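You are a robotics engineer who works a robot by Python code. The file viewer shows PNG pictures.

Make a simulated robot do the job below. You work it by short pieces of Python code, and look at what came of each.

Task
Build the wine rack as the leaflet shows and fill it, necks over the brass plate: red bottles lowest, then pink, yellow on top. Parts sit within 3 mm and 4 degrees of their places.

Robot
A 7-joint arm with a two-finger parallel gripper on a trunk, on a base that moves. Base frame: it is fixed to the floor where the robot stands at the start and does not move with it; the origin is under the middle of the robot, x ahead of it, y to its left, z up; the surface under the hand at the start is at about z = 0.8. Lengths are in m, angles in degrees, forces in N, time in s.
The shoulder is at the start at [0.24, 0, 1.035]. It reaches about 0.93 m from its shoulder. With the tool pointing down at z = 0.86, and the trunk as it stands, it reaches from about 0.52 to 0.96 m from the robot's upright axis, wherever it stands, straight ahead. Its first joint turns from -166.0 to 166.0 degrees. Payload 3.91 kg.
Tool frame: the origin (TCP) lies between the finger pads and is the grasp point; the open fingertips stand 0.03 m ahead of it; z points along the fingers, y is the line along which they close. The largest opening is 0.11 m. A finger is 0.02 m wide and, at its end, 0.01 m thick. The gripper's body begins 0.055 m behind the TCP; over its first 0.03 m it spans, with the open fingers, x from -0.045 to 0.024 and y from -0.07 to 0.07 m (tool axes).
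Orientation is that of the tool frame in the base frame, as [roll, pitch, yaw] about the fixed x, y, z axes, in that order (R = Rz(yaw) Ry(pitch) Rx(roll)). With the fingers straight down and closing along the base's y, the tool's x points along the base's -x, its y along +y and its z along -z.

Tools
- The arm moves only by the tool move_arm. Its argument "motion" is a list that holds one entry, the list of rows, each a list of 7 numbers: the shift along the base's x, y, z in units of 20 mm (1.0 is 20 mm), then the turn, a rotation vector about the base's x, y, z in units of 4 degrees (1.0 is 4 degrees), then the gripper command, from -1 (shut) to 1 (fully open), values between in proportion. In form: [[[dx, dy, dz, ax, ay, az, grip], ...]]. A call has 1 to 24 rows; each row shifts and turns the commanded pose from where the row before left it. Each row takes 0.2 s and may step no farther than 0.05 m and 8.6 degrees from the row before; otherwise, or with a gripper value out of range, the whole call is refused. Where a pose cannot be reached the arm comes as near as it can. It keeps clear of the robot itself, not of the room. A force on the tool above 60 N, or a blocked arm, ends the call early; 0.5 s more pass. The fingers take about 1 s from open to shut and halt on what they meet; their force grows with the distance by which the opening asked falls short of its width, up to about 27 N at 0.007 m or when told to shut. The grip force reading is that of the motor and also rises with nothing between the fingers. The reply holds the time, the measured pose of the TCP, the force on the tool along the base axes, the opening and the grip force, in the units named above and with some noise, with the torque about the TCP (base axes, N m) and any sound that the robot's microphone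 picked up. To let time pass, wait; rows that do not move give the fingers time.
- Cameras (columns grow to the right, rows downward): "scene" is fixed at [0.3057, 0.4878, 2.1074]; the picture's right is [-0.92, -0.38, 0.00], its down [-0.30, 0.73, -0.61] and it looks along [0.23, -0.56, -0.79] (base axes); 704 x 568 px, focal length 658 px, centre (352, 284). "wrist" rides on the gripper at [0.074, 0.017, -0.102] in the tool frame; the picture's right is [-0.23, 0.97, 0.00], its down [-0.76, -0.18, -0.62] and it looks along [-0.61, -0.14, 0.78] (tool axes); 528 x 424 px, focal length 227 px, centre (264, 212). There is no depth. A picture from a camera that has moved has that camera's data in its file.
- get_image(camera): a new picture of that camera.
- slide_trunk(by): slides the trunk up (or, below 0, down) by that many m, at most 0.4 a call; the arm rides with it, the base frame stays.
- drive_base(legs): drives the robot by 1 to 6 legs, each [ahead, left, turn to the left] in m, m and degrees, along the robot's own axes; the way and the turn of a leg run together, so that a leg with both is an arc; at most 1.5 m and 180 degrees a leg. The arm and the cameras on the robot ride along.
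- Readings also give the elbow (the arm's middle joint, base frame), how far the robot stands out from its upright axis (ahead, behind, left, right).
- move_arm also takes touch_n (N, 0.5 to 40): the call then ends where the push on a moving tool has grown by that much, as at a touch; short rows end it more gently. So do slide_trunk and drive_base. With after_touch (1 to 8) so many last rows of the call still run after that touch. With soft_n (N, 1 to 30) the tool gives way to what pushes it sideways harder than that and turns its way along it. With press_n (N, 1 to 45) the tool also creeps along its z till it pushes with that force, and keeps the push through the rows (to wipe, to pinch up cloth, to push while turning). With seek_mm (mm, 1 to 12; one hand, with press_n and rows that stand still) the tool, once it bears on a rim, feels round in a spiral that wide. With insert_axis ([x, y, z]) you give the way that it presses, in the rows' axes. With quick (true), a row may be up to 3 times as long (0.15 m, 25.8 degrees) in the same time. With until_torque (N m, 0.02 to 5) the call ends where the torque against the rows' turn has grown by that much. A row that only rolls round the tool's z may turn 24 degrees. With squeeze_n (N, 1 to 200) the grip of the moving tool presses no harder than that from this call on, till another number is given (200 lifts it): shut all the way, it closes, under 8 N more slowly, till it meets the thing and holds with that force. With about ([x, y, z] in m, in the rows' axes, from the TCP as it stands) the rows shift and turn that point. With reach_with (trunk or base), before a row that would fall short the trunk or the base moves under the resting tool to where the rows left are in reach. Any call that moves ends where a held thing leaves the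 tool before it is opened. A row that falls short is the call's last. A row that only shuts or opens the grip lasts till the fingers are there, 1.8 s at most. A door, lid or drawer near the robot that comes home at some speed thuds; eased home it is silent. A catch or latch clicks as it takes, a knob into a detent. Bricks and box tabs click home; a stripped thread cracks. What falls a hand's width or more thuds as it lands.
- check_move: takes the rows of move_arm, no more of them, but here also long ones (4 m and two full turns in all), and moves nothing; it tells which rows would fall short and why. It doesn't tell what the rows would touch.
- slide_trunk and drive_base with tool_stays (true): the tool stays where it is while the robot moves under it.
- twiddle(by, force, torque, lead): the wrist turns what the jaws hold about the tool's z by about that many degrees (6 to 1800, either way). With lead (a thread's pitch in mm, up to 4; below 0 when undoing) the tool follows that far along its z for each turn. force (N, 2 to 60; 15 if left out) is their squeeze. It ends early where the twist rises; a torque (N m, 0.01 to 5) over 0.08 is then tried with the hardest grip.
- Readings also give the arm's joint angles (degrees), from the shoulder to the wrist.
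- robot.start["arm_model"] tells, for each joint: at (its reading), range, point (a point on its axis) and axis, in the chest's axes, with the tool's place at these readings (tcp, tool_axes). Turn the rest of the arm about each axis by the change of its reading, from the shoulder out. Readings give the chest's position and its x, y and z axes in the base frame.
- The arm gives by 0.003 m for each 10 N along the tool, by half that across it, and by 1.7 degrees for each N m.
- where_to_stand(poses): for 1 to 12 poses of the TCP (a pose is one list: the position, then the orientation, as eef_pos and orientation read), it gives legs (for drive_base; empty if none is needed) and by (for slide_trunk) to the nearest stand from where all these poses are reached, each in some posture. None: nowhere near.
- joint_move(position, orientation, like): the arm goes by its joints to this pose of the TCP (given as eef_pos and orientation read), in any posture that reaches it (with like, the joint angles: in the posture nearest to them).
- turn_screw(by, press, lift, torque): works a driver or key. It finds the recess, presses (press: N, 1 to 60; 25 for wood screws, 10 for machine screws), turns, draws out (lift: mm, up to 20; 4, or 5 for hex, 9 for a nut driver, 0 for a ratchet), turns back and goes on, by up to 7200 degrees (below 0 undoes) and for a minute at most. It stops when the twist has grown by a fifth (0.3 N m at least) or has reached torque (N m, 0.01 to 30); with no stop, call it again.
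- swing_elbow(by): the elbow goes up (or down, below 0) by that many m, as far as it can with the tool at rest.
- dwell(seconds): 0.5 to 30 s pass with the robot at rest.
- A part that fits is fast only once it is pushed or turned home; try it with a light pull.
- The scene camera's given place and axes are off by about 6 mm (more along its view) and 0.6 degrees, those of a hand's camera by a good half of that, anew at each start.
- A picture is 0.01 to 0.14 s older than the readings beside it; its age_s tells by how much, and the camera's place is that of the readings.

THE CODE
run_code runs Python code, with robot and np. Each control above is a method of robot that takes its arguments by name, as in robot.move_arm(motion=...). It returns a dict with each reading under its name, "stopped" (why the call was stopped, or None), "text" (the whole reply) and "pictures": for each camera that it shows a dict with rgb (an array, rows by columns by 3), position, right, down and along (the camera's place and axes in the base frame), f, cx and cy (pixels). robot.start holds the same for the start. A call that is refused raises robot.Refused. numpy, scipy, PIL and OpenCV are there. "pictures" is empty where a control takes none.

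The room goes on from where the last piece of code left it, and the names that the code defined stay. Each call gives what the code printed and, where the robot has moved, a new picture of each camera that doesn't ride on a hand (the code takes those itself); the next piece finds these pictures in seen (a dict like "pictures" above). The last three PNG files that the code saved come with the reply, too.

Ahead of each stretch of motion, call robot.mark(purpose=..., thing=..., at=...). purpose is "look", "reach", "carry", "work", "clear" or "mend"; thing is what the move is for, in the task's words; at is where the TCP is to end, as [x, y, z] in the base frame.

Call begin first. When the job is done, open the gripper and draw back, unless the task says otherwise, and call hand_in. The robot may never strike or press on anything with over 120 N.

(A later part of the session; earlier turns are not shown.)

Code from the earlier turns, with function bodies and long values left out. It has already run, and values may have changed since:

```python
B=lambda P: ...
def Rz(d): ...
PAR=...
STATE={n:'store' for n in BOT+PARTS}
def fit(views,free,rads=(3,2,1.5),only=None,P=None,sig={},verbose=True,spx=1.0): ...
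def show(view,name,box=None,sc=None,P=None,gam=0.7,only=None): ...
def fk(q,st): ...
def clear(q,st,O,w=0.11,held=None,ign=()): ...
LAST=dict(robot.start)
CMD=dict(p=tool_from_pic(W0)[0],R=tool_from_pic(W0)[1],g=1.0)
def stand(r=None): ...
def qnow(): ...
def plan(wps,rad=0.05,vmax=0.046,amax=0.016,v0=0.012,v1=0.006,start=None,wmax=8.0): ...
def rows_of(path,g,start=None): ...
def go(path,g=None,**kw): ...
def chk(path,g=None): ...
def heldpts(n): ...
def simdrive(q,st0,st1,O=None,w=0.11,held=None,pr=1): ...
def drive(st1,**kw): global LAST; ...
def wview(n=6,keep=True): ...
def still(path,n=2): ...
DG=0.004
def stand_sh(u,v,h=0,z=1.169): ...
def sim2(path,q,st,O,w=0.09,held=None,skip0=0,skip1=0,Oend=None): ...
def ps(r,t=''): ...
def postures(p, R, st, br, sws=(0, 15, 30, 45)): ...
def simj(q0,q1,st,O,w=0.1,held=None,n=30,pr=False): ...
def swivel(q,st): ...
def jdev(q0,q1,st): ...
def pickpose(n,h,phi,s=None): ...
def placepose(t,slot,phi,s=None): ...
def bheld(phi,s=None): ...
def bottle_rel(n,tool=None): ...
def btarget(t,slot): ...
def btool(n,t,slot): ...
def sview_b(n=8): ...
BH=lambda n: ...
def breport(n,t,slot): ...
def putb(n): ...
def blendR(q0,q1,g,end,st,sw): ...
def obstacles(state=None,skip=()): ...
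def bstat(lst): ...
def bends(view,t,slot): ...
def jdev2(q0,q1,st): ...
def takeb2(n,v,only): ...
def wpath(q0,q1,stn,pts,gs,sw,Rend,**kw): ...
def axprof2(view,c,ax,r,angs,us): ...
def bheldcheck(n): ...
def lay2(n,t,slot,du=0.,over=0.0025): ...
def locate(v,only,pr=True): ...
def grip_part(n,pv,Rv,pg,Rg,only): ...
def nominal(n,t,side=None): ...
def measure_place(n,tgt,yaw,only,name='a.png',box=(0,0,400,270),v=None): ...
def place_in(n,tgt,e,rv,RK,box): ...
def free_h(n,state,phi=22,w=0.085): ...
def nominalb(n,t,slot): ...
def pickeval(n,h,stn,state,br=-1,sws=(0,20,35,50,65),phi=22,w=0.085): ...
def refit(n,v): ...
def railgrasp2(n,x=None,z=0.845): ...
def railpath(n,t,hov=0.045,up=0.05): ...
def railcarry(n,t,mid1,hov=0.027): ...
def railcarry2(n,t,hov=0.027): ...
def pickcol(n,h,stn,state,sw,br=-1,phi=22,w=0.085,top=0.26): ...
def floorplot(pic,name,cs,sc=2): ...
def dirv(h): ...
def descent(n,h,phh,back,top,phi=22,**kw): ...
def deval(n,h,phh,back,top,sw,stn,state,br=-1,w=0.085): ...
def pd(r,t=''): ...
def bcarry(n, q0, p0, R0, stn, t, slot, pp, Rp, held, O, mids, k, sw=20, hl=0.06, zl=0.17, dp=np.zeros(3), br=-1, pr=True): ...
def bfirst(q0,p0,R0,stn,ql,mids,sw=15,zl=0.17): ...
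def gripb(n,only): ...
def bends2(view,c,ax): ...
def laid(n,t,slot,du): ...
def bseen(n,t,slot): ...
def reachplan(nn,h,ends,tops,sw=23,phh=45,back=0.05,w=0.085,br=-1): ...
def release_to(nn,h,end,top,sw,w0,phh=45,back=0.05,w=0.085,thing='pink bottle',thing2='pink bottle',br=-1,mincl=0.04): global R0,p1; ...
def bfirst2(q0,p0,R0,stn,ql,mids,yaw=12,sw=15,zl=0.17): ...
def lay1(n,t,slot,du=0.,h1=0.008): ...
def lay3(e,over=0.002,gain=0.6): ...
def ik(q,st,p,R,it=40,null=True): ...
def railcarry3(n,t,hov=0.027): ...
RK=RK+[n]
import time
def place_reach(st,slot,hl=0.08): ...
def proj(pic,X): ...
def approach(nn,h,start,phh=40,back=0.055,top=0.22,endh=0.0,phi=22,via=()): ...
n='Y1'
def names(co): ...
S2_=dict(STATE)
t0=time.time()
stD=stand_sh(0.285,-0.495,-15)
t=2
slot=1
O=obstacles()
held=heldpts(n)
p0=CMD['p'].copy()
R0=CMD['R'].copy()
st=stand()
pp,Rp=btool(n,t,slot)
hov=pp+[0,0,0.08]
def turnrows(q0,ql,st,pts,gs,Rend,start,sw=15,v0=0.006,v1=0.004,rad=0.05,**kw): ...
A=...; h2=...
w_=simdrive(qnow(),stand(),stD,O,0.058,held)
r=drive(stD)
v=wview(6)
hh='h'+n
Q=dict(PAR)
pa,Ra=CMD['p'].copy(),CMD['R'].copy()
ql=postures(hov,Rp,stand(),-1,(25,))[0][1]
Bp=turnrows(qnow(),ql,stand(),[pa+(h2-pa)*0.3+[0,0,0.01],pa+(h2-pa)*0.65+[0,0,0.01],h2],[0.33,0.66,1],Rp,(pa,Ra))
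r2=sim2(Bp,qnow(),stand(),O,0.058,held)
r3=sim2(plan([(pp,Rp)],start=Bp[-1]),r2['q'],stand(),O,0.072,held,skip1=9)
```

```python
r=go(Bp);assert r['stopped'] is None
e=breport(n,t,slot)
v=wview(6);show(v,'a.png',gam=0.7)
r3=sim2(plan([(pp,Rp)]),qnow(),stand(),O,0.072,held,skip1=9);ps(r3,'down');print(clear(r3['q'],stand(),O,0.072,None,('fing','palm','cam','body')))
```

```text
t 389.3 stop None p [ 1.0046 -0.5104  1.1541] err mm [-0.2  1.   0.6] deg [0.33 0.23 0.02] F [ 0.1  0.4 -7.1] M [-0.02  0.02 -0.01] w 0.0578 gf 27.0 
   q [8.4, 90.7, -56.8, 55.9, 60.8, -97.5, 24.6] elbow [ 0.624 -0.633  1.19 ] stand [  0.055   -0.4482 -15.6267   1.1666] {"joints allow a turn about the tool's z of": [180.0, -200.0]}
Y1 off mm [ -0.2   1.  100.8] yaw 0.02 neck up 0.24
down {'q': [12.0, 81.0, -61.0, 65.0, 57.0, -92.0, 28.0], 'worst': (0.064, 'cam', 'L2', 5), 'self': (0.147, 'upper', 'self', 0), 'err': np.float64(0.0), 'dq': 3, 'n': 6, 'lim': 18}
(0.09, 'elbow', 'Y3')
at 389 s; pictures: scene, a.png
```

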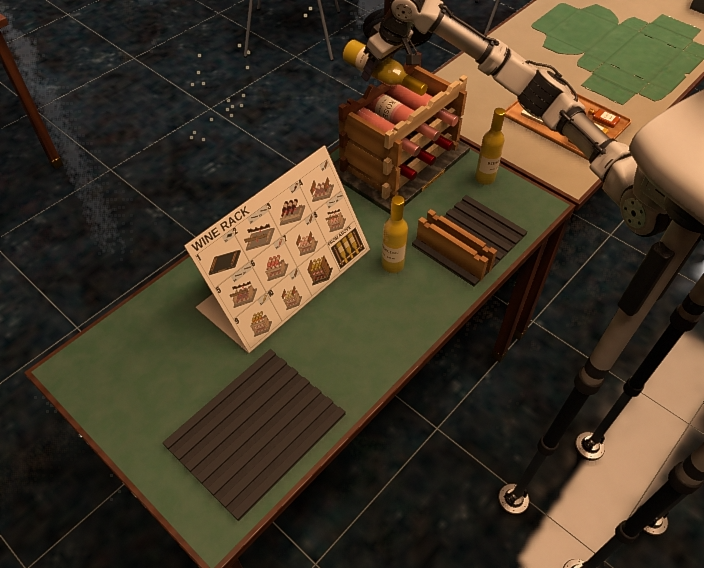

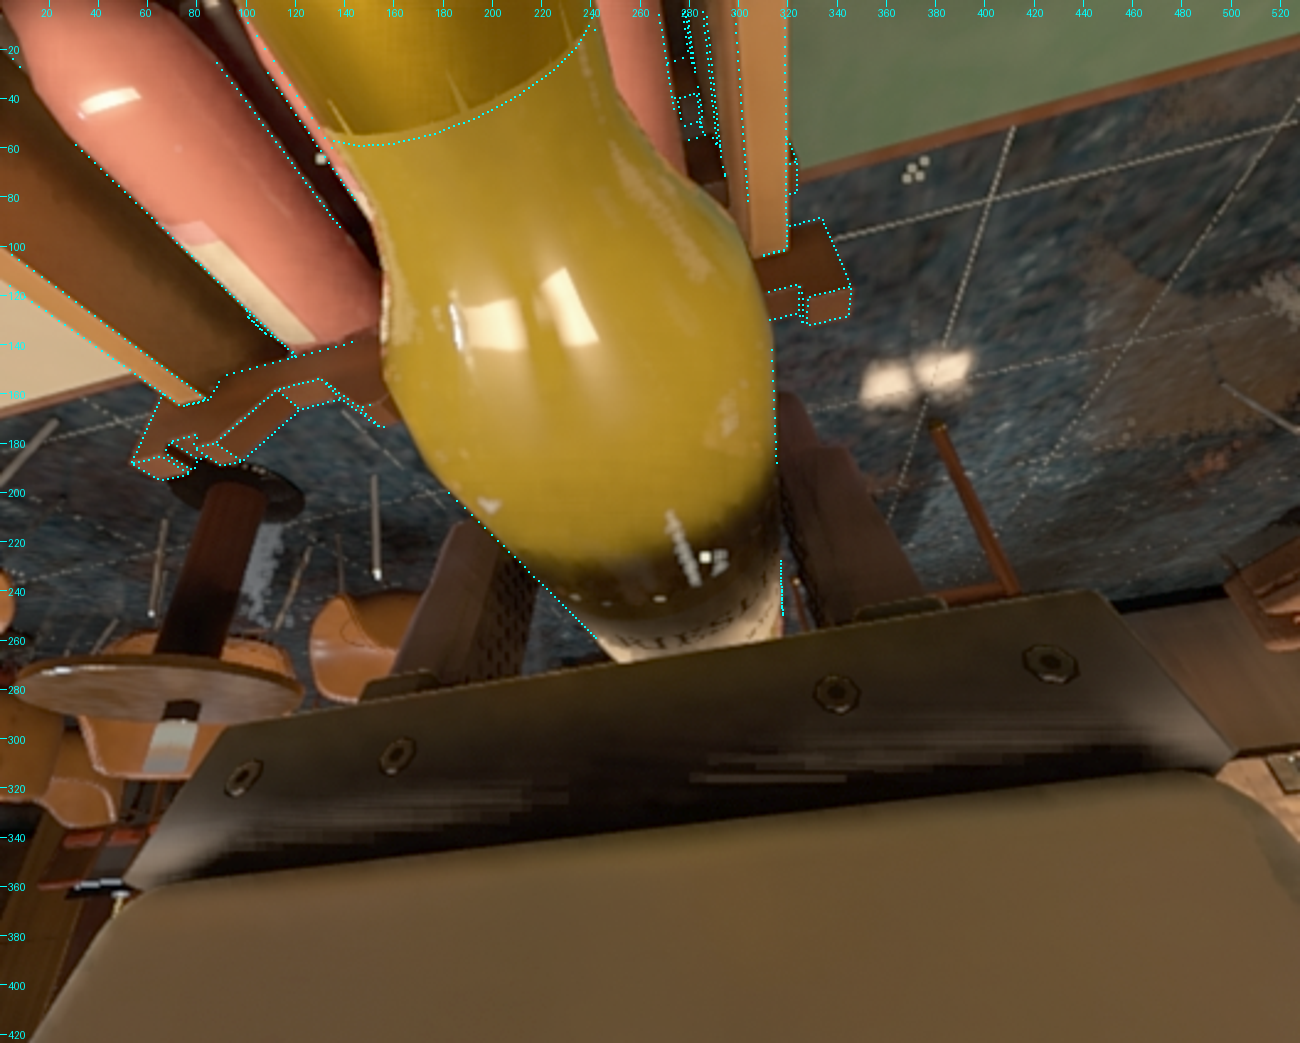

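```python
e=lay1(n,t,slot,du=0.); print(LAST['stopped'],LAST['gripper_width'])
e,b=bseen(n,t,slot)
s=sview_b(12);show(s,'b.png',(325,40,485,180),gam=0.7)
```

```text
t 391.3 stop None p [ 1.0066 -0.512   1.0632] err mm [ 1.7 -0.2  1.8] deg [ 0.08 -0.   -0.1 ] F [-0.2 -0.3 -6.5] M [-0.02 -0.01 -0.02] w 0.0578 gf 26.6 
   q [11.9, 82.1, -61.2, 63.3, 57.6, -91.9, 27.7] elbow [ 0.617 -0.65   1.133] stand [  0.054   -0.4496 -15.6267   1.1669] {'mean force': [-0.07, 0.02, -6.68], "joints allow a turn about the tool's z of": [190.0, -200.0]}
Y1 off mm [ 1.8 -0.5  9.6] yaw -0.13 neck up -0.24
None 0.0578
hand cam [1.1 0.7 7.5] scene [-115.7  117.5    0.9]
at 391 s; pictures: scene, b.png
```

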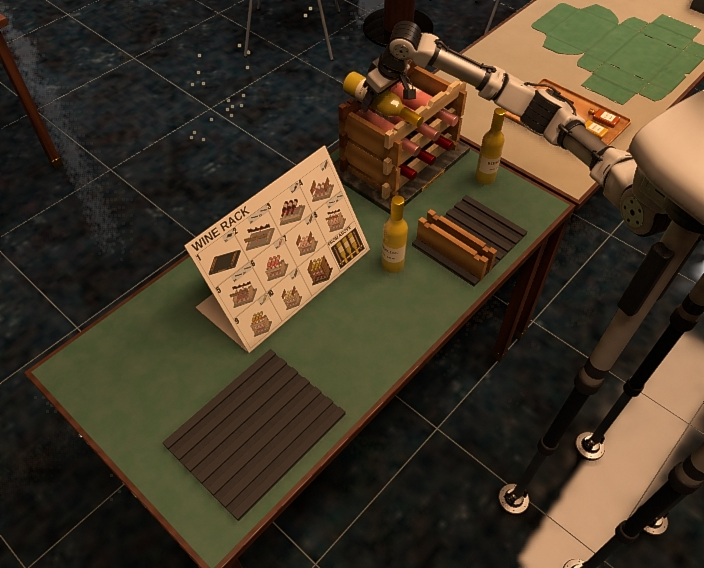

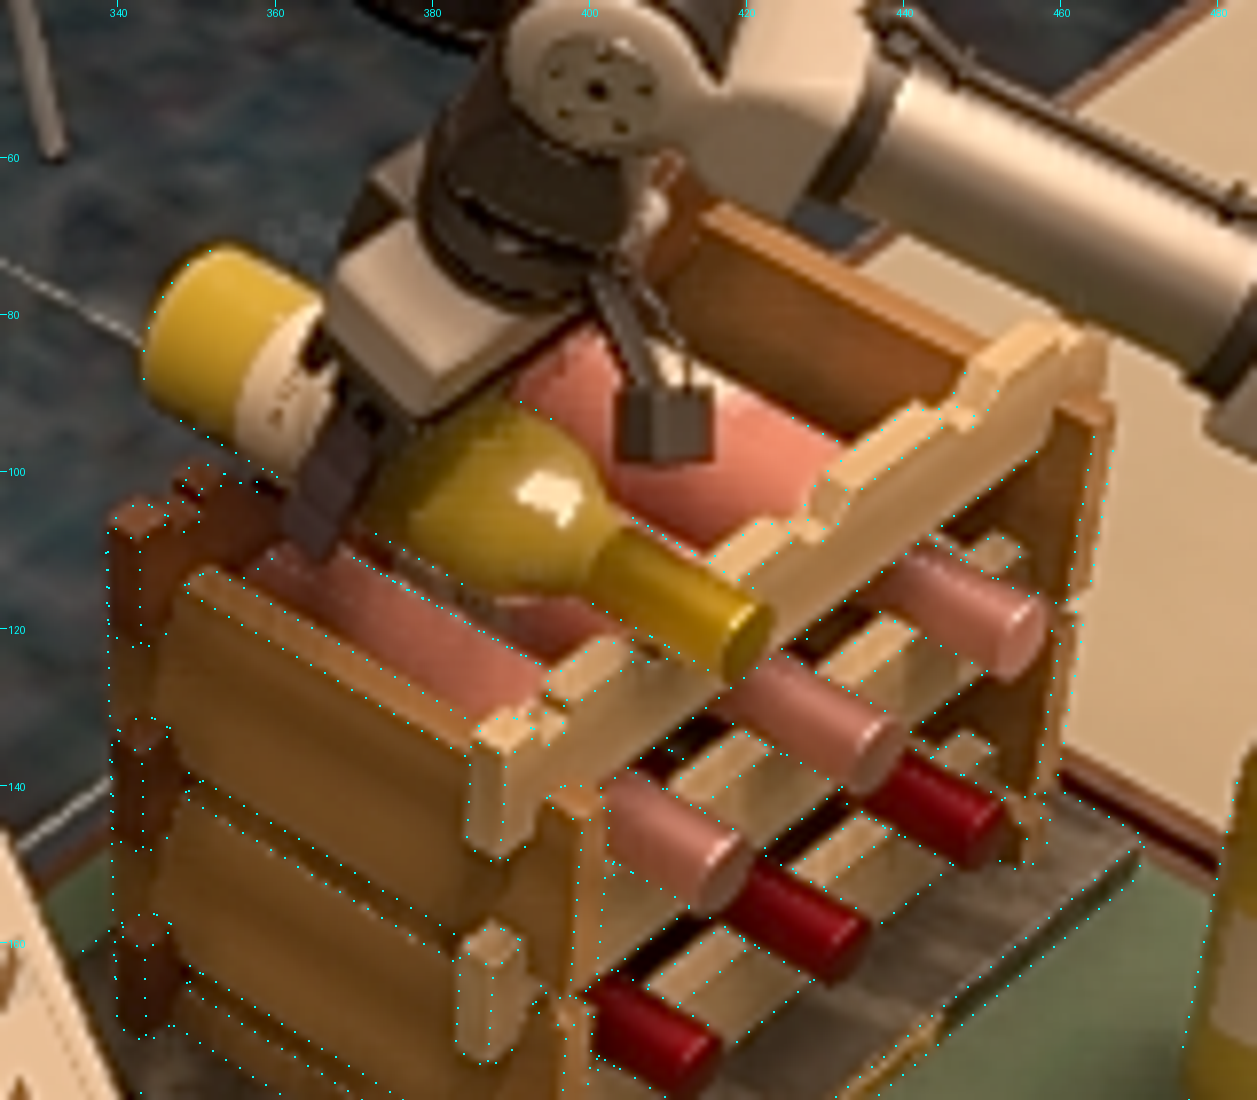

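```python
e[0]=0.5*(e[0]+(b[2]-0.9)*1e-3); e[2]+=0.0008; r=lay3(e); e,b=bseen(n,t,slot)
```

```text
t 392.4 stop None p [ 1.0046 -0.5131  1.0547] err mm [ 0.3 -0.8  3.6] deg [0.09 0.23 0.21] F [ 1.  -2.3 -1. ] M [0.03 0.17 0.17] w 0.0578 gf 27.1 
   q [12.2, 81.2, -61.3, 64.1, 57.3, -91.7, 27.8] elbow [ 0.617 -0.656  1.126] stand [  0.0536  -0.4497 -15.6347   1.1671] {"joints allow a turn about the tool's z of": [190.0, -200.0]}
hand cam [-0.9  0.1  0.4] scene [-117.5  115.3   -1.1]
at 392 s; pictures: scene
```

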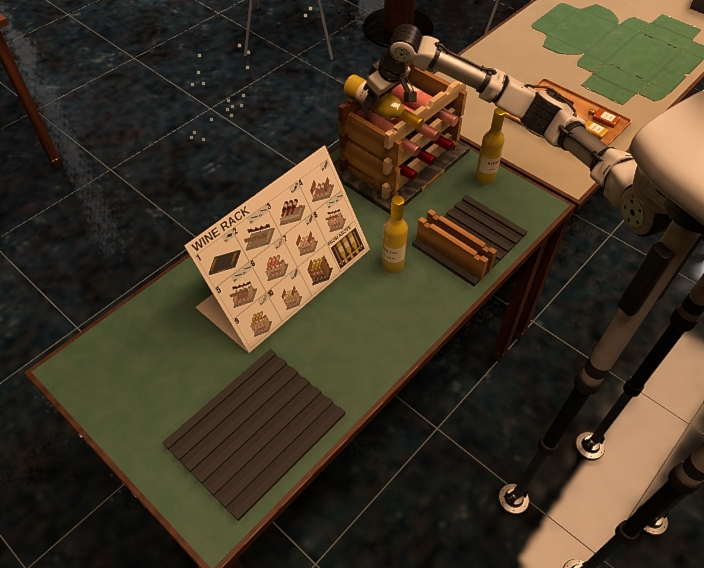

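```python
laid(n,t,slot,-0.001);RK=RK+[n]
p1=CMD['p'].copy();R0=CMD['R'].copy();O=obstacles();stn=stand();t0=time.time()
reachplan('Y3',-42,[np.array([-0.06,0,0.12]),np.array([-0.12,0,0.13])],[0.24,0.27],sw=18)
print(time.time()-t0)
```

```text
[-0.06  0.    0.12] 0.24 lift lim 10 0.147 j (0.073, 'fing', 'Y1', np.float64(0.0)) 0.067 0.321 0.069
      {'qh': [67, 113, -79, 134, 69, -87, -81], 'qg': [50, 94, -128, 126, 7, -92, -53], 'swg': 24, 'lim': 7, 'arm': (0.06, 'flange', 'Y3'), 'all': (0.055, 'fing', 'R3', 8), 'own': (0.014, 'fing', 'Y3'), 'self': 0.072}
[-0.06  0.    0.12] 0.27 lift lim 10 0.147 j (0.073, 'fing', 'Y1', np.float64(0.0)) 0.063 0.323 0.073
      {'qh': [67, 115, -75, 132, 73, -88, -84], 'qg': [50, 94, -128, 126, 7, -92, -54], 'swg': 23, 'lim': 7, 'arm': (0.06, 'flange', 'Y3'), 'all': (0.055, 'fing', 'R3', 9), 'own': (0.014, 'fing', 'Y3'), 'self': 0.068}
[-0.12  0.    0.13] 0.24 lift lim 5 0.146 j (0.083, 'fing', 'Y3', np.float64(0.93)) 0.067 0.259 0.047
      {'qh': [67, 113, -79, 134, 69, -87, -81], 'qg': [50, 94, -128, 126, 7, -92, -53], 'swg': 24, 'lim': 7, 'arm': (0.06, 'flange', 'Y3'), 'all': (0.055, 'fing', 'R3', 8), 'own': (0.014, 'fing', 'Y3'), 'self': 0.072}
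[-0.12  0.    0.13] 0.27 lift lim 5 0.146 j (0.091, 'fing', 'Y1', np.float64(0.0)) 0.063 0.258 0.051
      {'qh': [67, 115, -75, 132, 73, -88, -84], 'qg': [50, 94, -128, 126, 7, -92, -54], 'swg': 23, 'lim': 7, 'arm': (0.06, 'flange', 'Y3'), 'all': (0.055, 'fing', 'R3', 9), 'own': (0.014, 'fing', 'Y3'), 'self': 0.068}
3.0372557640075684
at 392 s; pictures: none, as the robot has not moved
```

```python
def bcarry(q0,p0,R0,st,pp,Rp,mid,gm,hl=0.10,yaw=10,zl=0.2,lat=0.):
    h2=pp+[0,0,hl];ql=postures(pp+[0,0,0.08],Rp,st,-1,(25,))[0][1]
    A=bfirst2(q0,p0,R0,st,ql,[(mid,gm)],yaw=yaw,zl=zl)
    q=q0
    for a_,b_ in A: q,_=ik(q,st,a_,b_)
    pa=A[-1][0]
    Bp=turnrows(q,ql,st,[pa+(h2-pa)*0.3+[0,0,0.005],pa+(h2-pa)*0.65+[0,0,0.01],h2],[0.33,0.66,1],Rp,A[-1],v0=0.012)
    return A,Bp
d=deval('Y3',-42,45,0.05,0.26,18,stn,STATE);pg,Rg=pickpose('Y3',-42,22);pp3,Rp3=placepose(2,-1,22)
Ox=obstacles(skip=['Y3'])
for mid,gm in(([0.78,-0.70,1.18],0.25),([0.78,-0.70,1.18],0.4)):
    A,Bp=bcarry(d['qg'],pg,Rg,stn,pp3,Rp3,mid,gm)
    r1=sim2(A+Bp,d['qg'],stn,Ox,0.058,bheld(22),skip0=3);ps(r1,f'{len(A)} {len(Bp)}');print(r1['Q'][::4].round(0))
    r3=sim2(plan([(pp3,Rp3)],start=Bp[-1]),r1['q'],stn,Ox,0.072,bheld(22),skip1=9);ps(r3,'down')
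```

```text
12 19 {'q': [21.0, 96.0, -66.0, 48.0, 74.0, -90.0, 10.0], 'worst': (0.061, 'held', 'L2', 16), 'self': (0.074, 'upper', 'self', 6), 'err': np.float64(0.0), 'dq': 9, 'n': 31, 'lim': 10}
[[  51.   95. -127.  127.    7.  -92.  -54.]
 [  59.  110. -107.  137.   25.  -87.  -63.]
 [  67.  107.  -82.  131.   47.  -81.  -63.]
 [  66.  104.  -76.  127.   54.  -81.  -58.]
 [  54.  101.  -74.  110.   63.  -88.  -43.]
 [  43.   98.  -71.   91.   70.  -91.  -25.]
 [  32.   96.  -68.   70.   73.  -92.   -5.]
 [  23.   96.  -66.   52.   74.  -90.    8.]]
down {'q': [25.0, 87.0, -69.0, 57.0, 70.0, -84.0, 14.0], 'worst': (0.065, 'cam', 'L2', 5), 'self': (0.137, 'upper', 'self', 0), 'err': np.float64(0.0), 'dq': 2, 'n': 6, 'lim': 26}
15 17 {'q': [21.0, 96.0, -66.0, 48.0, 74.0, -90.0, 10.0], 'worst': (0.065, 'fing', 'P1', 3), 'self': (0.076, 'upper', 'self', 6), 'err': np.float64(0.0), 'dq': 8, 'n': 32, 'lim': 10}
[[  50.   95. -127.  127.    7.  -92.  -54.]
 [  59.  109. -109.  136.   24.  -87.  -62.]
 [  66.  107.  -85.  132.   47.  -85.  -61.]
 [  65.  101.  -73.  125.   59.  -85.  -51.]
 [  61.  100.  -72.  119.   63.  -88.  -44.]
 [  46.   99.  -72.   96.   70.  -94.  -27.]
 [  35.   96.  -68.   76.   74.  -93.   -9.]
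 [  24.   95.  -66.   55.   74.  -91.    7.]]
down {'q': [25.0, 87.0, -69.0, 57.0, 70.0, -84.0, 14.0], 'worst': (0.065, 'cam', 'L2', 5), 'self': (0.137, 'upper', 'self', 0), 'err': np.float64(0.0), 'dq': 2, 'n': 6, 'lim': 25}
at 392 s; pictures: none, as the robot has not moved
```

```python
n='Y3';h=-42
v,s,dn=release_to(n,h,np.array([-0.07,0,0.12]),0.26,18,0.072,thing='yellow bottle',thing2='yellow bottle')
print('Y1',(bends2(s,btarget(2,1)+[0,0,0.0003],Rz(PAR['K_a'])@[1,0,0])-0.9).round(1))
locate(v,RK);show(v,'a.png',gam=0.7)
v=wview(6);pv,Rv=locate(v,RK+['MS','S0','S1']);print((bottle_rel(n,(pv,Rv))-bottle_rel(n))*1e3);show(v,'b.png',gam=0.7)
r2=sim2(dn,qnow(),stand(),obstacles(skip=[n]),0.085);ps(r2);chk(dn)
```

```text
t 394.4 stop None p [ 1.005  -0.5132  1.0546] err mm [ 0.7 -1.   3.6] deg [0.08 0.24 0.25] F [0.2 0.6 0.7] M [-0.02 -0.02 -0.04] w 0.0716 gf 0.1 
   q [12.1, 81.2, -61.3, 63.9, 57.3, -91.7, 27.6] elbow [ 0.616 -0.651  1.129] stand [  0.0525  -0.4492 -15.6267   1.1673] {'mean force': [-0.5, -0.04, -1.37], "joints allow a turn about the tool's z of": [190.0, -200.0]}
t 396.3 stop None p [ 0.9354 -0.5135  1.1711] err mm [ 1.1 -1.2  0. ] deg [0.11 0.14 0.3 ] F [0.4 0.  0. ] M [-0.01  0.01  0.  ] w 0.0846 gf 0.0 
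   q [17.6, 87.9, -56.2, 77.4, 64.5, -104.7, 34.4] elbow [ 0.603 -0.689  1.176] stand [  0.0526  -0.4486 -15.6267   1.1671] {"joints allow a turn about the tool's z of": [140.0, -210.0]}
j {'q': [67.0, 114.0, -76.0, 133.0, 72.0, -87.0, -83.0], 'worst': (0.072, 'fing', 'Y1', np.float64(0.0)), 'self': (0.065, 'upper', 'self', np.float64(1.0)), 'len': np.float64(0.31), 'straight': np.float64(0.269), 'zmin': np.float64(1.151)}
t 399.2 stop None p [ 0.7134 -0.6679  1.1498] err mm [-2.4  0.4 -1.1] deg [-0.11 -0.11  0.04] F [-0.3 -0.1 -0.6] M [-0.04  0.03  0.  ] w 0.0846 gf 0.0 
   q [66.6, 111.5, -75.5, 132.9, 70.4, -90.0, -83.6] elbow [ 0.364 -0.836  1.307] stand [  0.0525  -0.4487 -15.6267   1.1676] {}
Y1 [-117.5  115.7   -0.9]
view off [0.04, 0.76, -1.62, -0.1, -0.02, 0.08]
view off [2.29, 0.45, -0.21, -0.05, 0.02, 0.09]
[-0.9272  1.6391 -1.2186]
 {'q': [51.0, 93.0, -127.0, 126.0, 6.0, -92.0, -54.0], 'worst': (0.055, 'fing', 'R3', 9), 'self': (0.072, 'upper', 'self', 0), 'err': np.float64(0.0), 'dq': 12, 'n': 10, 'lim': 7}
check: every row is in reach
at 399 s; pictures: scene, a.png, b.png
```

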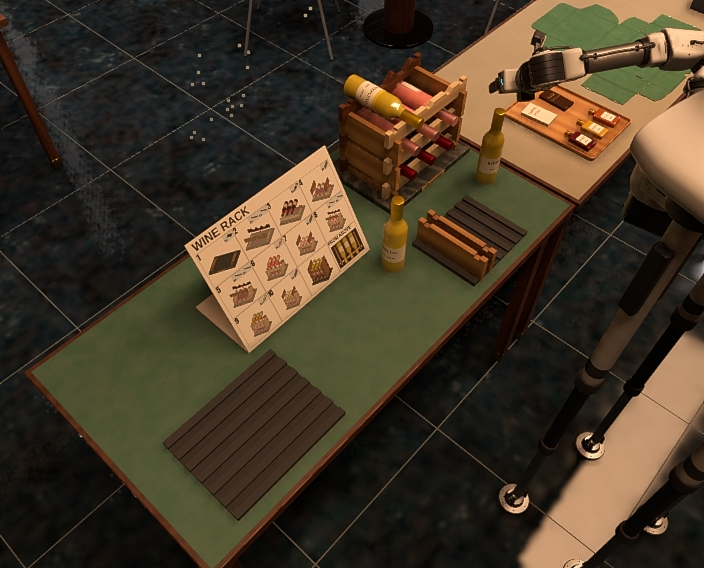

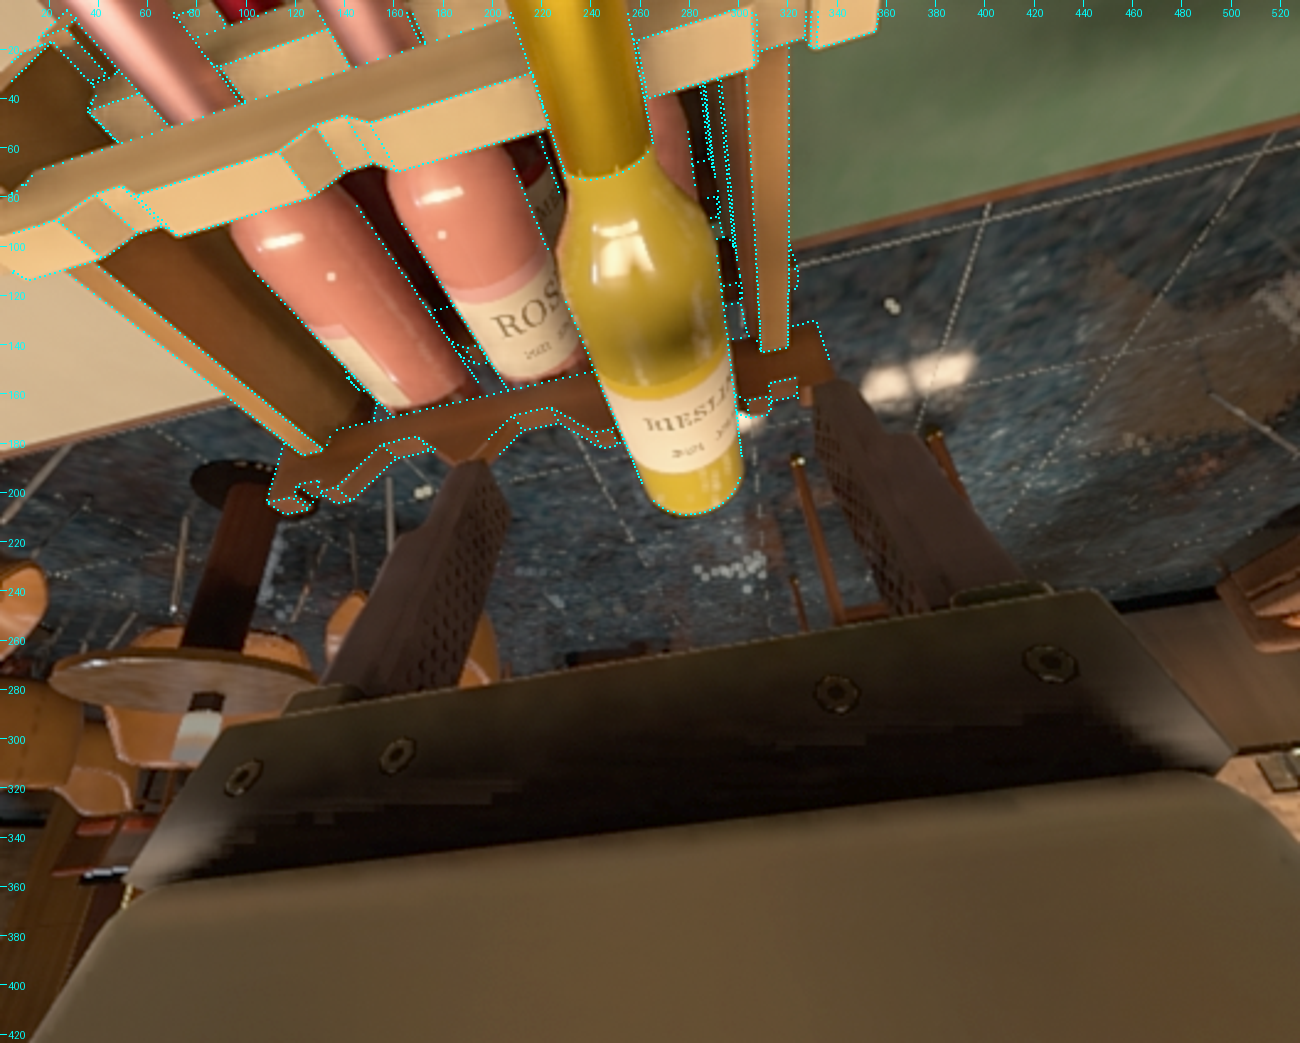

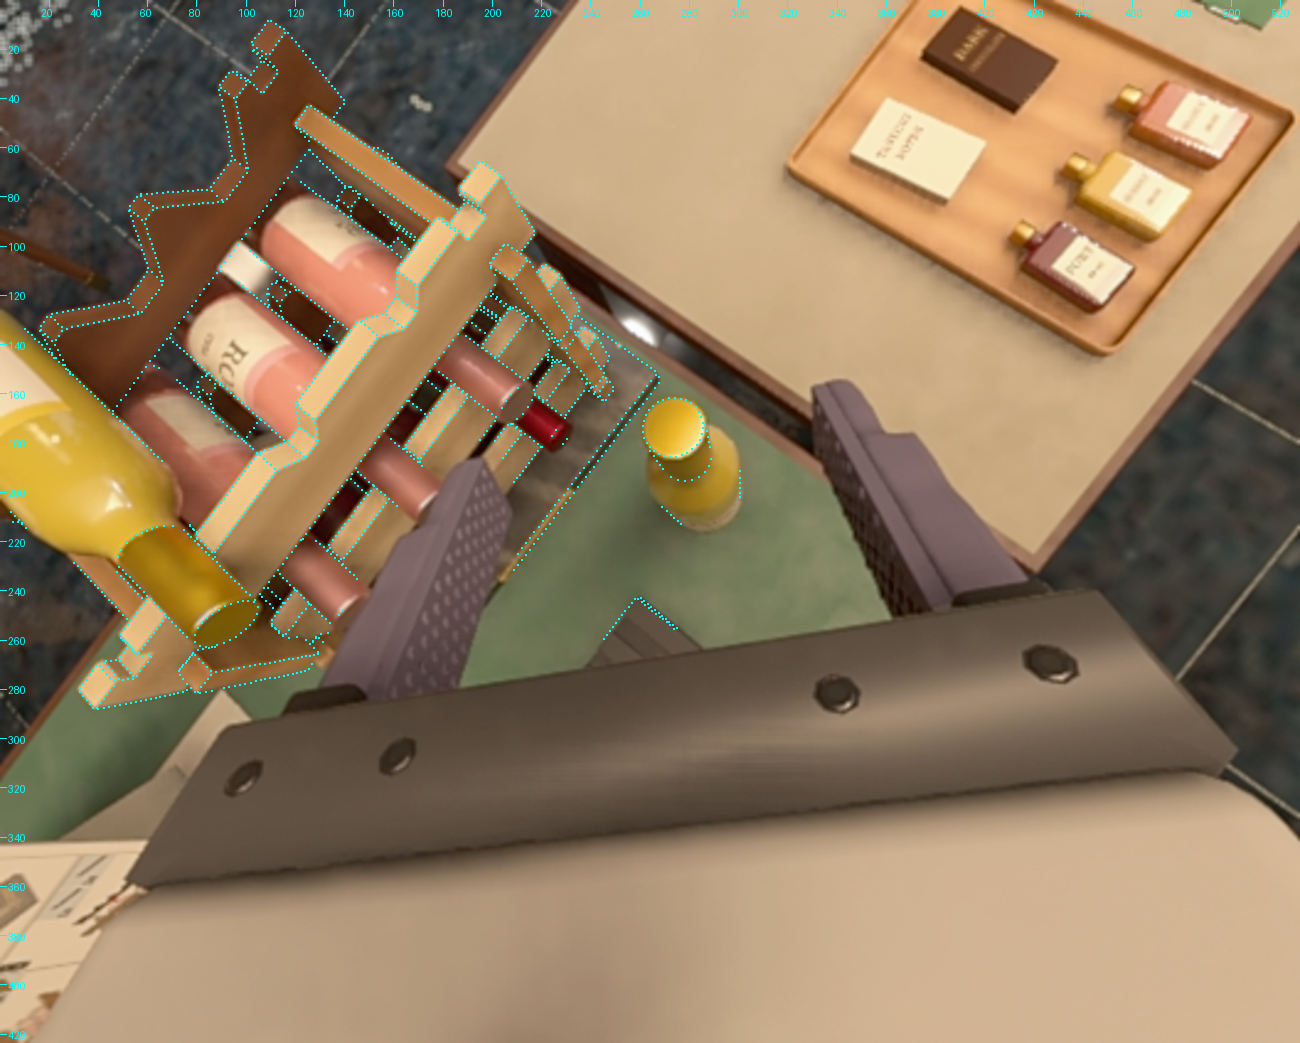

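```python
r=go(still(dn,1));assert r['stopped'] is None
v=wview(6);print('rel',(bottle_rel(n)*1e3).round(1));pv,Rv=locate(v,[n]+RK);print('rel seen',(bottle_rel(n,(pv,Rv))*1e3).round(1));show(v,'b.png',gam=0.7)
assert np.abs(bottle_rel(n,(pv,Rv))-[0,0,DG]).max()<0.005
v=gripb(n,['MS']+RK)
```

```text
t 401.5 stop None p [ 0.752  -0.7027  0.8909] err mm [-1.  -0.9 -0.1] deg [-0.01  0.18  0.05] F [-0.4  0.2 -0.1] M [0.01 0.01 0.04] w 0.0846 gf 0.1 
   q [52.3, 91.9, -125.7, 126.5, 5.3, -92.0, -57.3] elbow [ 0.446 -0.839  1.155] stand [  0.0544  -0.4477 -15.6267   1.1649] {"joints allow a turn about the tool's z of": [310.0, -140.0]}
rel [ 0.1 -1.4  4.1]
view off [2.2, -0.13, 0.12, 0.02, 0.02, 0.02]
rel seen [-0.6  0.   2.6]
t 402.8 stop None p [ 0.7529 -0.7015  0.8916] err mm [-0.8 -0.5  0.6] deg [0.01 0.16 0.01] F [ 0.1 -0.4 -0.4] M [-0.02 -0.02  0.  ] w 0.0576 gf 26.8 
   q [52.1, 91.7, -125.6, 126.4, 5.4, -92.3, -57.3] elbow [ 0.447 -0.836  1.154] stand [  0.0544  -0.4477 -15.6267   1.1649] {'mean force': [-0.63, -0.83, -0.06], "joints allow a turn about the tool's z of": [310.0, -140.0]}
in hand s 0.0886 c [0.     0.0002 0.0042] ax [ 0.9264  0.0017 -0.3766]
view off [0.002, 0.0006, -0.0005, -0.0252, 0.0115, -0.03]
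s seen 0.0882 s by height 0.0884 [0.0882, -0.0001, 0.0034, 22.1176, 0.0]
at 403 s; pictures: scene, b.png, a.png
```

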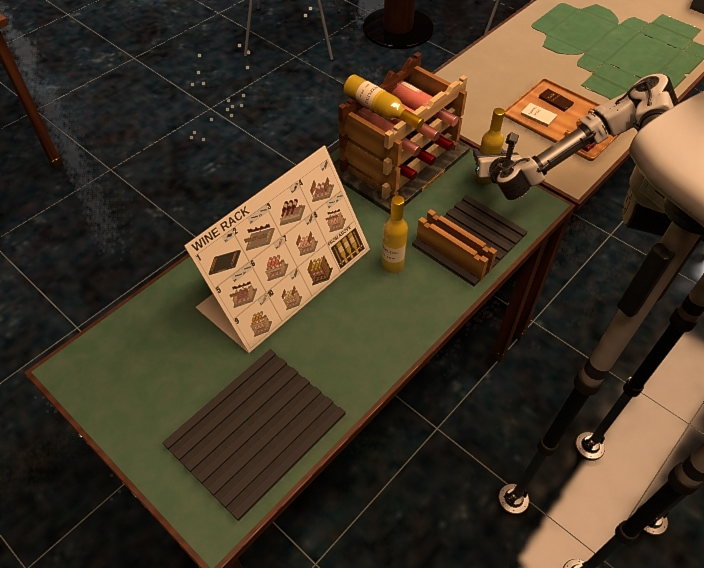

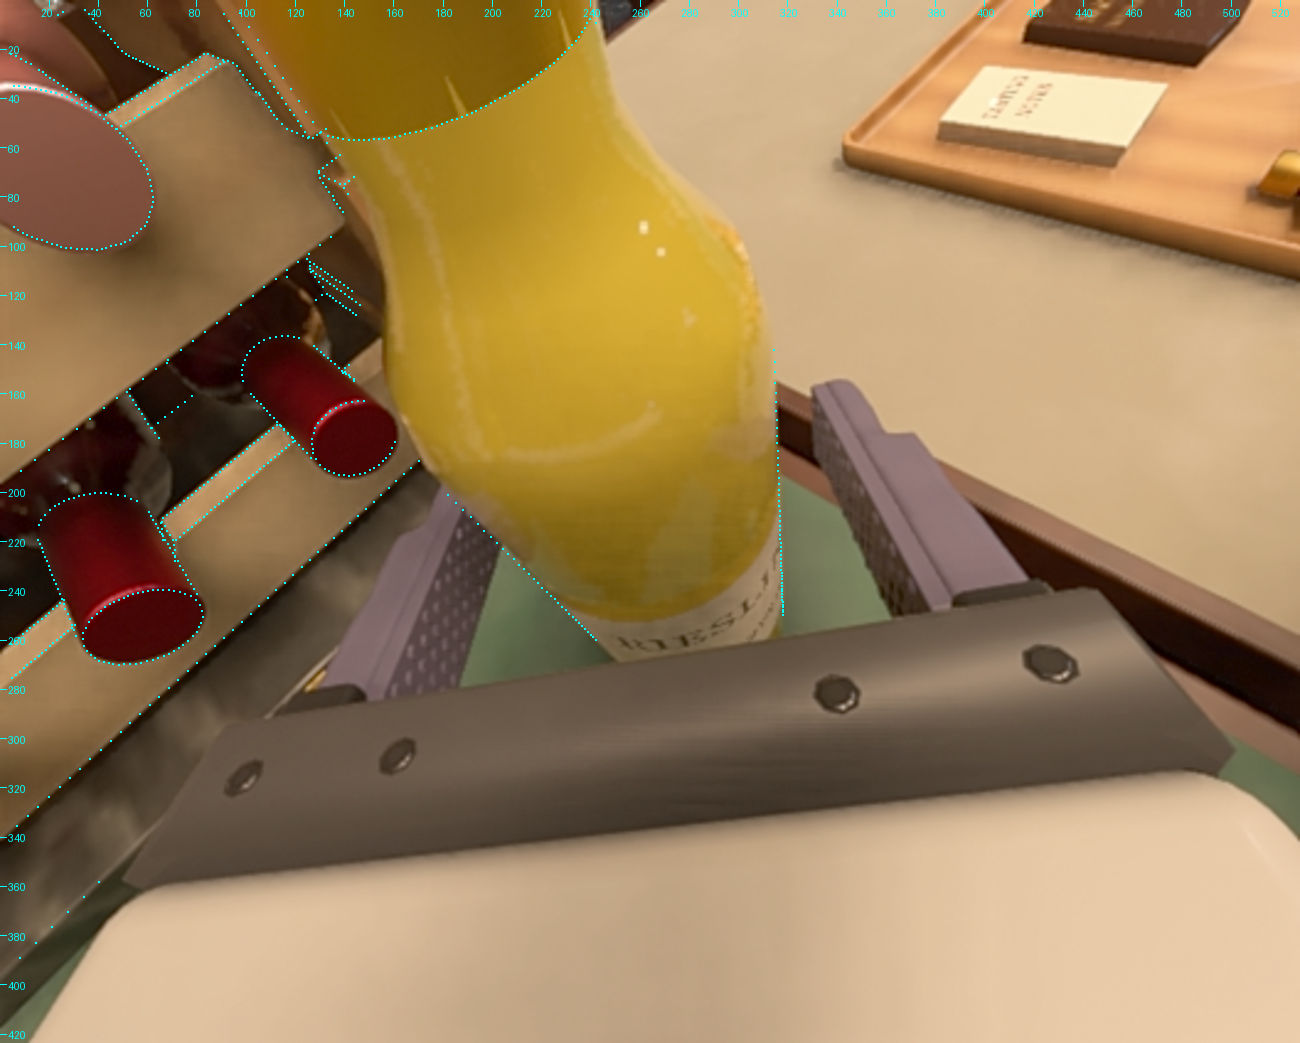

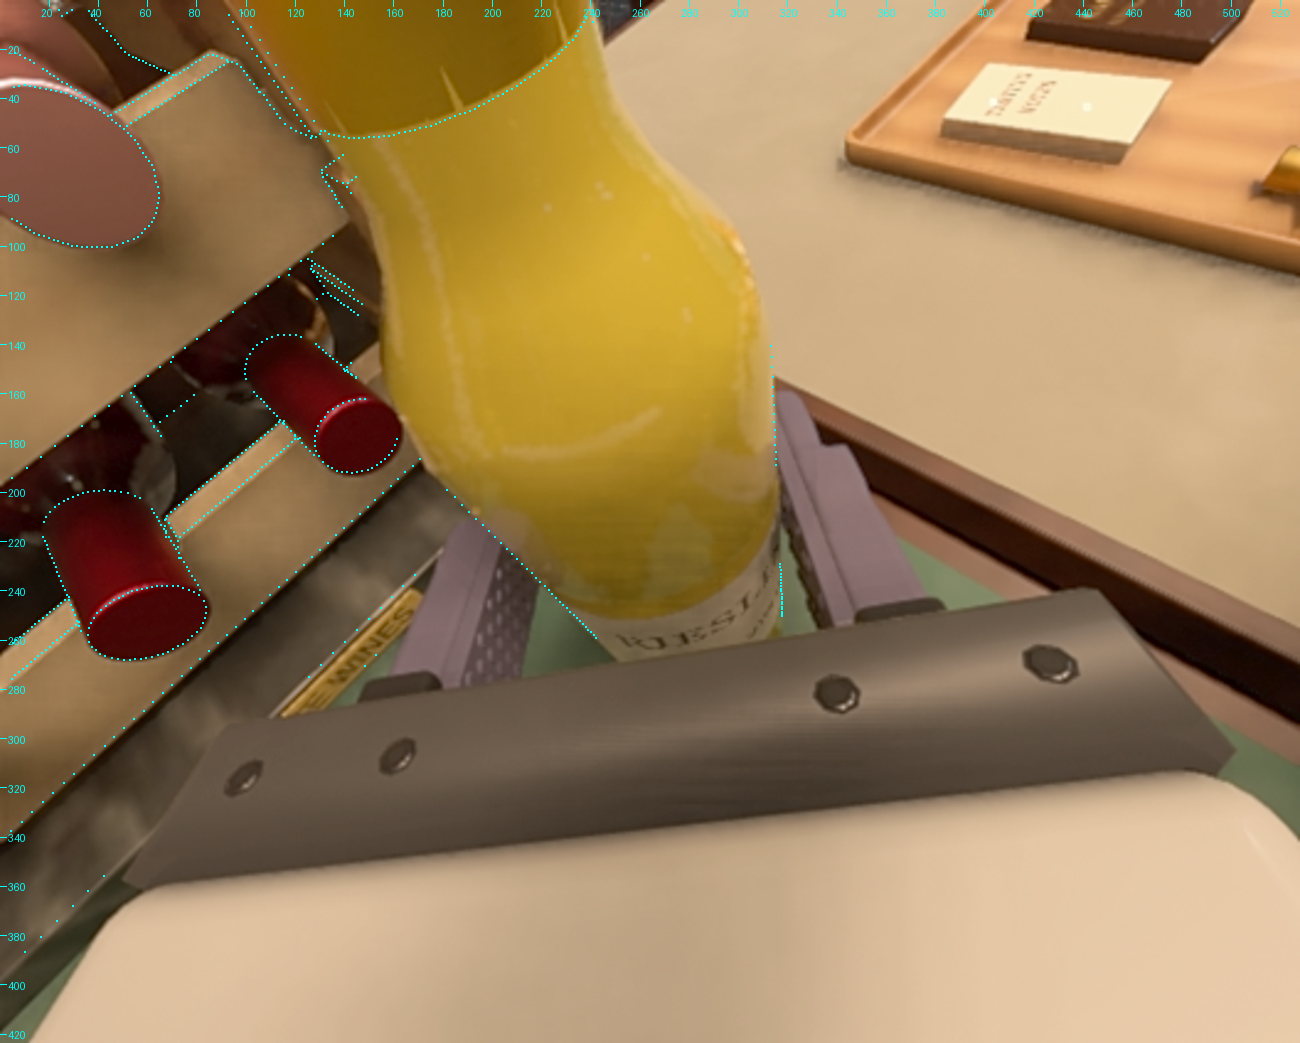

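```python
t=2;slot=-1;O=obstacles();held=heldpts(n);pp,Rp=btool(n,t,slot)
A,Bp=bcarry(qnow(),CMD['p'].copy(),CMD['R'].copy(),stand(),pp,Rp,[0.78,-0.70,1.18],0.25,hl=0.09)
r1=sim2(A+Bp,qnow(),stand(),O,0.058,held,skip0=3);ps(r1,f'{len(A)} {len(Bp)}')
tt=robot.check_move(motion=[rows_of((A+Bp)[::-1][::2][::-1],-1)])['text'];print(tt)
assert r1['worst'][0]>0.045 and 'every row' in tt
robot.mark(purpose='carry',thing='yellow bottle',at=B(pp).tolist())
r=go(A);assert r['stopped'] is None and 0.055<LAST['gripper_width']<0.06
r1=sim2(Bp,qnow(),stand(),O,0.058,held);ps(r1);assert r1['worst'][0]>0.045
r=go(Bp);assert r['stopped'] is None
e=breport(n,t,slot)
v=wview(6);show(v,'a.png',gam=0.7)
r3=sim2(plan([(pp,Rp)]),qnow(),stand(),O,0.072,held,skip1=9);ps(r3,'down')
```

```text
12 19 {'q': [21.0, 94.0, -65.0, 50.0, 72.0, -90.0, 11.0], 'worst': (0.057, 'held', 'L2', 17), 'self': (0.075, 'upper', 'self', 6), 'err': np.float64(0.0), 'dq': 8, 'n': 31, 'lim': 10}
every row is in reach
t 405.5 stop None p [ 0.7762 -0.6991  1.1797] err mm [-3.8  0.9 -0.3] deg [ 0.29  0.08 -0.18] F [-0.9  0.  -6.8] M [0.01 0.01 0.01] w 0.0576 gf 26.5 
   q [66.2, 99.7, -73.5, 128.1, 51.4, -84.5, -63.3] elbow [ 0.37  -0.86   1.236] stand [  0.0541  -0.449  -15.6267   1.1665] {"joints allow a turn about the tool's z of": [280.0, -80.0]}
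 {'q': [20.0, 92.0, -60.0, 50.0, 67.0, -92.0, 10.0], 'worst': (0.057, 'held', 'L2', 5), 'self': (0.087, 'upper', 'self', 0), 'err': np.float64(0.0), 'dq': 5, 'n': 19, 'lim': 19}
t 410.3 stop None p [ 1.0035 -0.6703  1.1438] err mm [-1.1  1.1  0.1] deg [-0.25  0.22 -0.08] F [ 0.7 -0.3 -7.1] M [ 0.01 -0.01  0.  ] w 0.0576 gf 26.9 
   q [19.9, 91.9, -58.7, 49.7, 65.9, -93.0, 9.6] elbow [ 0.595 -0.698  1.199] stand [  0.0533  -0.4488 -15.6267   1.1652] {"joints allow a turn about the tool's z of": [170.0, -180.0]}
Y3 off mm [-1.2  1.1 90.2] yaw -0.08 neck up 0.22
down {'q': [23.0, 83.0, -62.0, 57.0, 63.0, -88.0, 12.0], 'worst': (0.064, 'cam', 'L2', 4), 'self': (0.142, 'upper', 'self', 0), 'err': np.float64(0.0), 'dq': 3, 'n': 5, 'lim': 23}
at 410 s; pictures: scene, a.png
```

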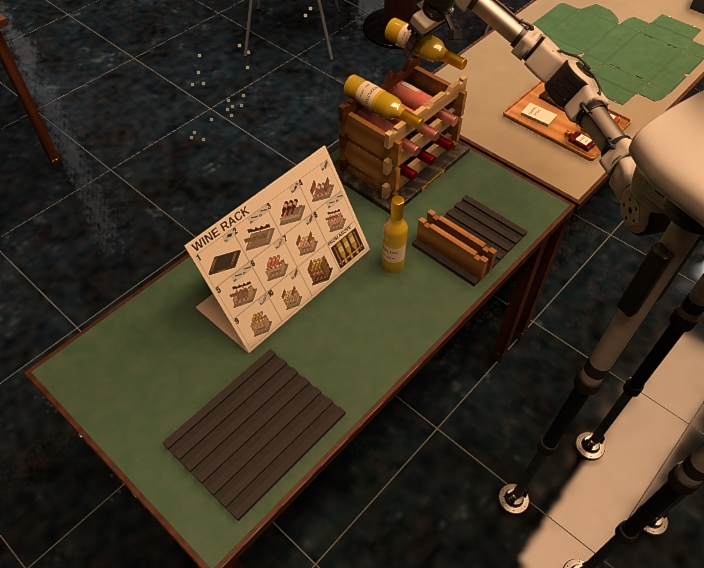

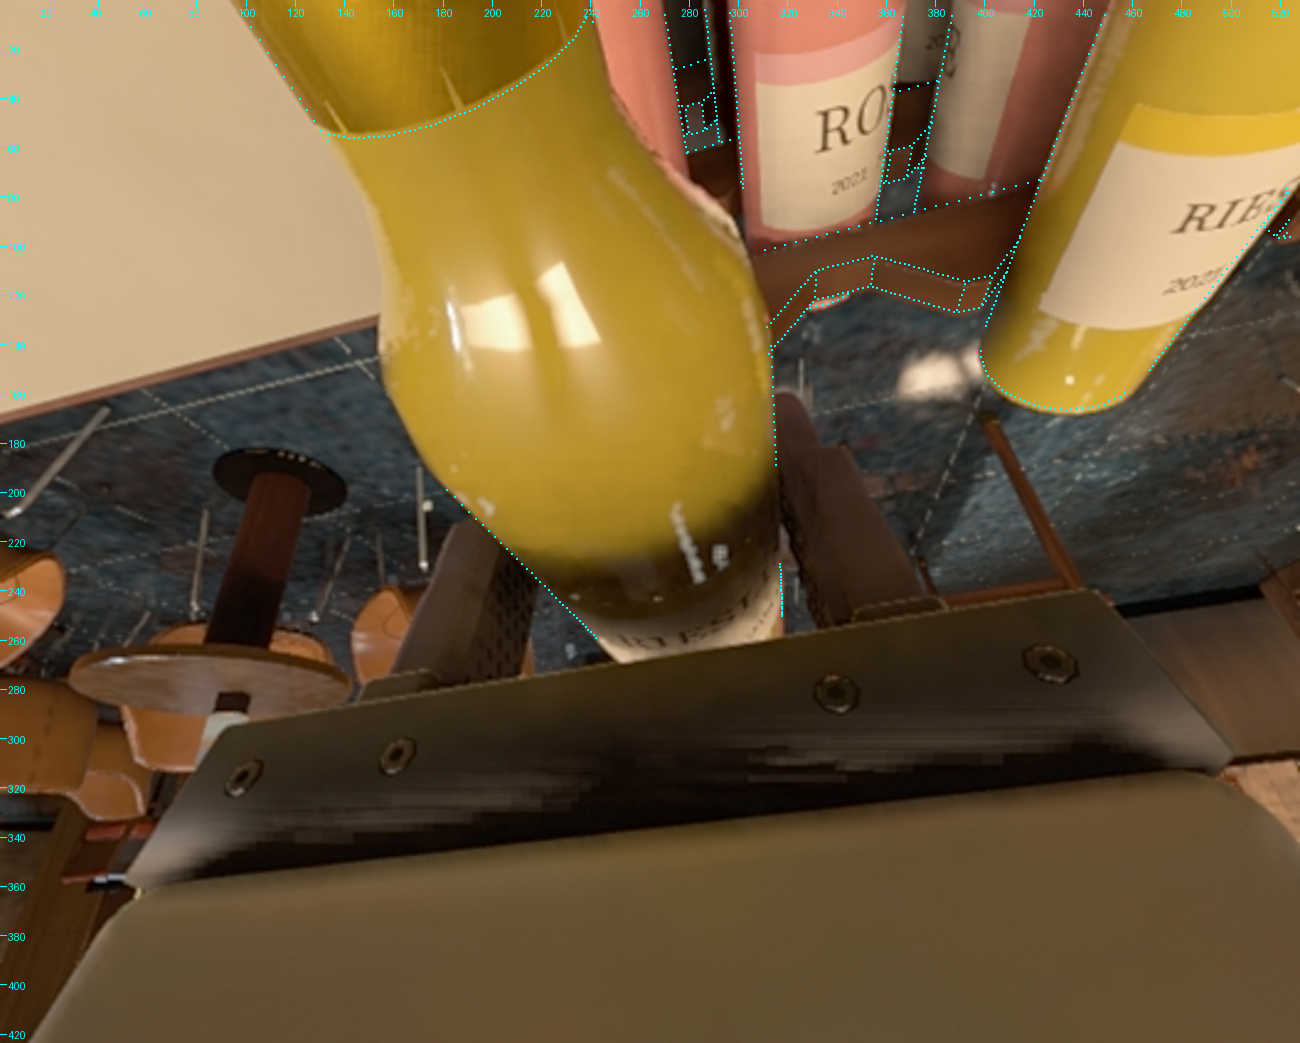

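```python
e=lay1(n,t,slot,du=0.); print(LAST['stopped'],LAST['gripper_width'])
e,b=bseen(n,t,slot)
```

```text
t 411.9 stop None p [ 1.0045 -0.6712  1.0607] err mm [-0.6  0.7 -1.4] deg [-0.13 -0.06 -0.13] F [ 0.6  0.  -7. ] M [ 0.   -0.04 -0.05] w 0.0576 gf 27.1 
   q [23.4, 83.1, -61.1, 57.4, 62.8, -88.0, 12.2] elbow [ 0.584 -0.714  1.142] stand [  0.0528  -0.448  -15.6267   1.1694] {'mean force': [-0.22, 0.02, -6.95], "joints allow a turn about the tool's z of": [170.0, -180.0]}
Y3 off mm [-0.2  0.3  6.9] yaw -0.05 neck up -0.27
None 0.0576
hand cam [-1.4  0.6  6.5] scene [-118.9  115.5   -1.7]
at 412 s; pictures: scene
```

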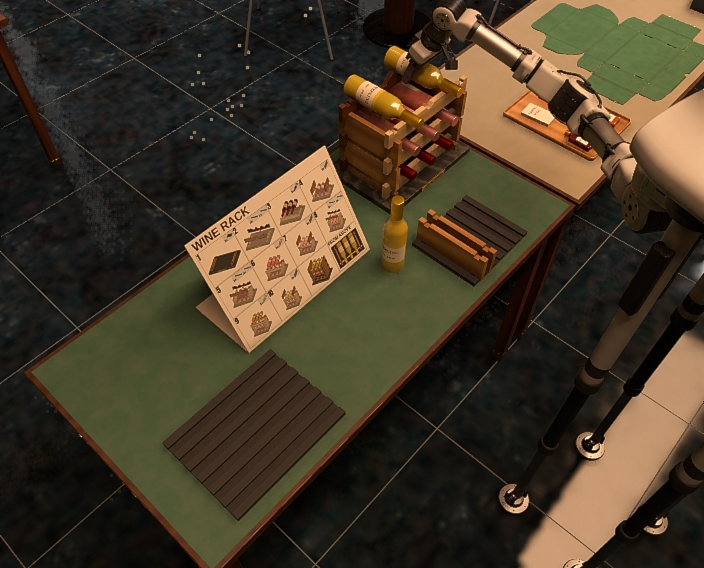

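```python
e[0]=0.5*(e[0]+(b[2]-0.9)*1e-3)*1.7; e[2]+=0.0005; r=lay3(e); e,b=bseen(n,t,slot)
```

```text
t 413.1 stop None p [ 1.0049 -0.6724  1.0551] err mm [-1.8 -0.1  2. ] deg [-0.26  0.29 -0.06] F [-0.  -2.7 -0.6] M [-0.02  0.18  0.05] w 0.0576 gf 27.3 
   q [23.2, 83.3, -62.4, 56.5, 63.5, -86.9, 12.0] elbow [ 0.584 -0.713  1.143] stand [  0.0543  -0.4492 -15.6427   1.17  ] {"joints allow a turn about the tool's z of": [170.0, -180.0]}
hand cam [0.7 0.3 0.3] scene [-116.9  117.5    0.3]
at 413 s; pictures: scene
```

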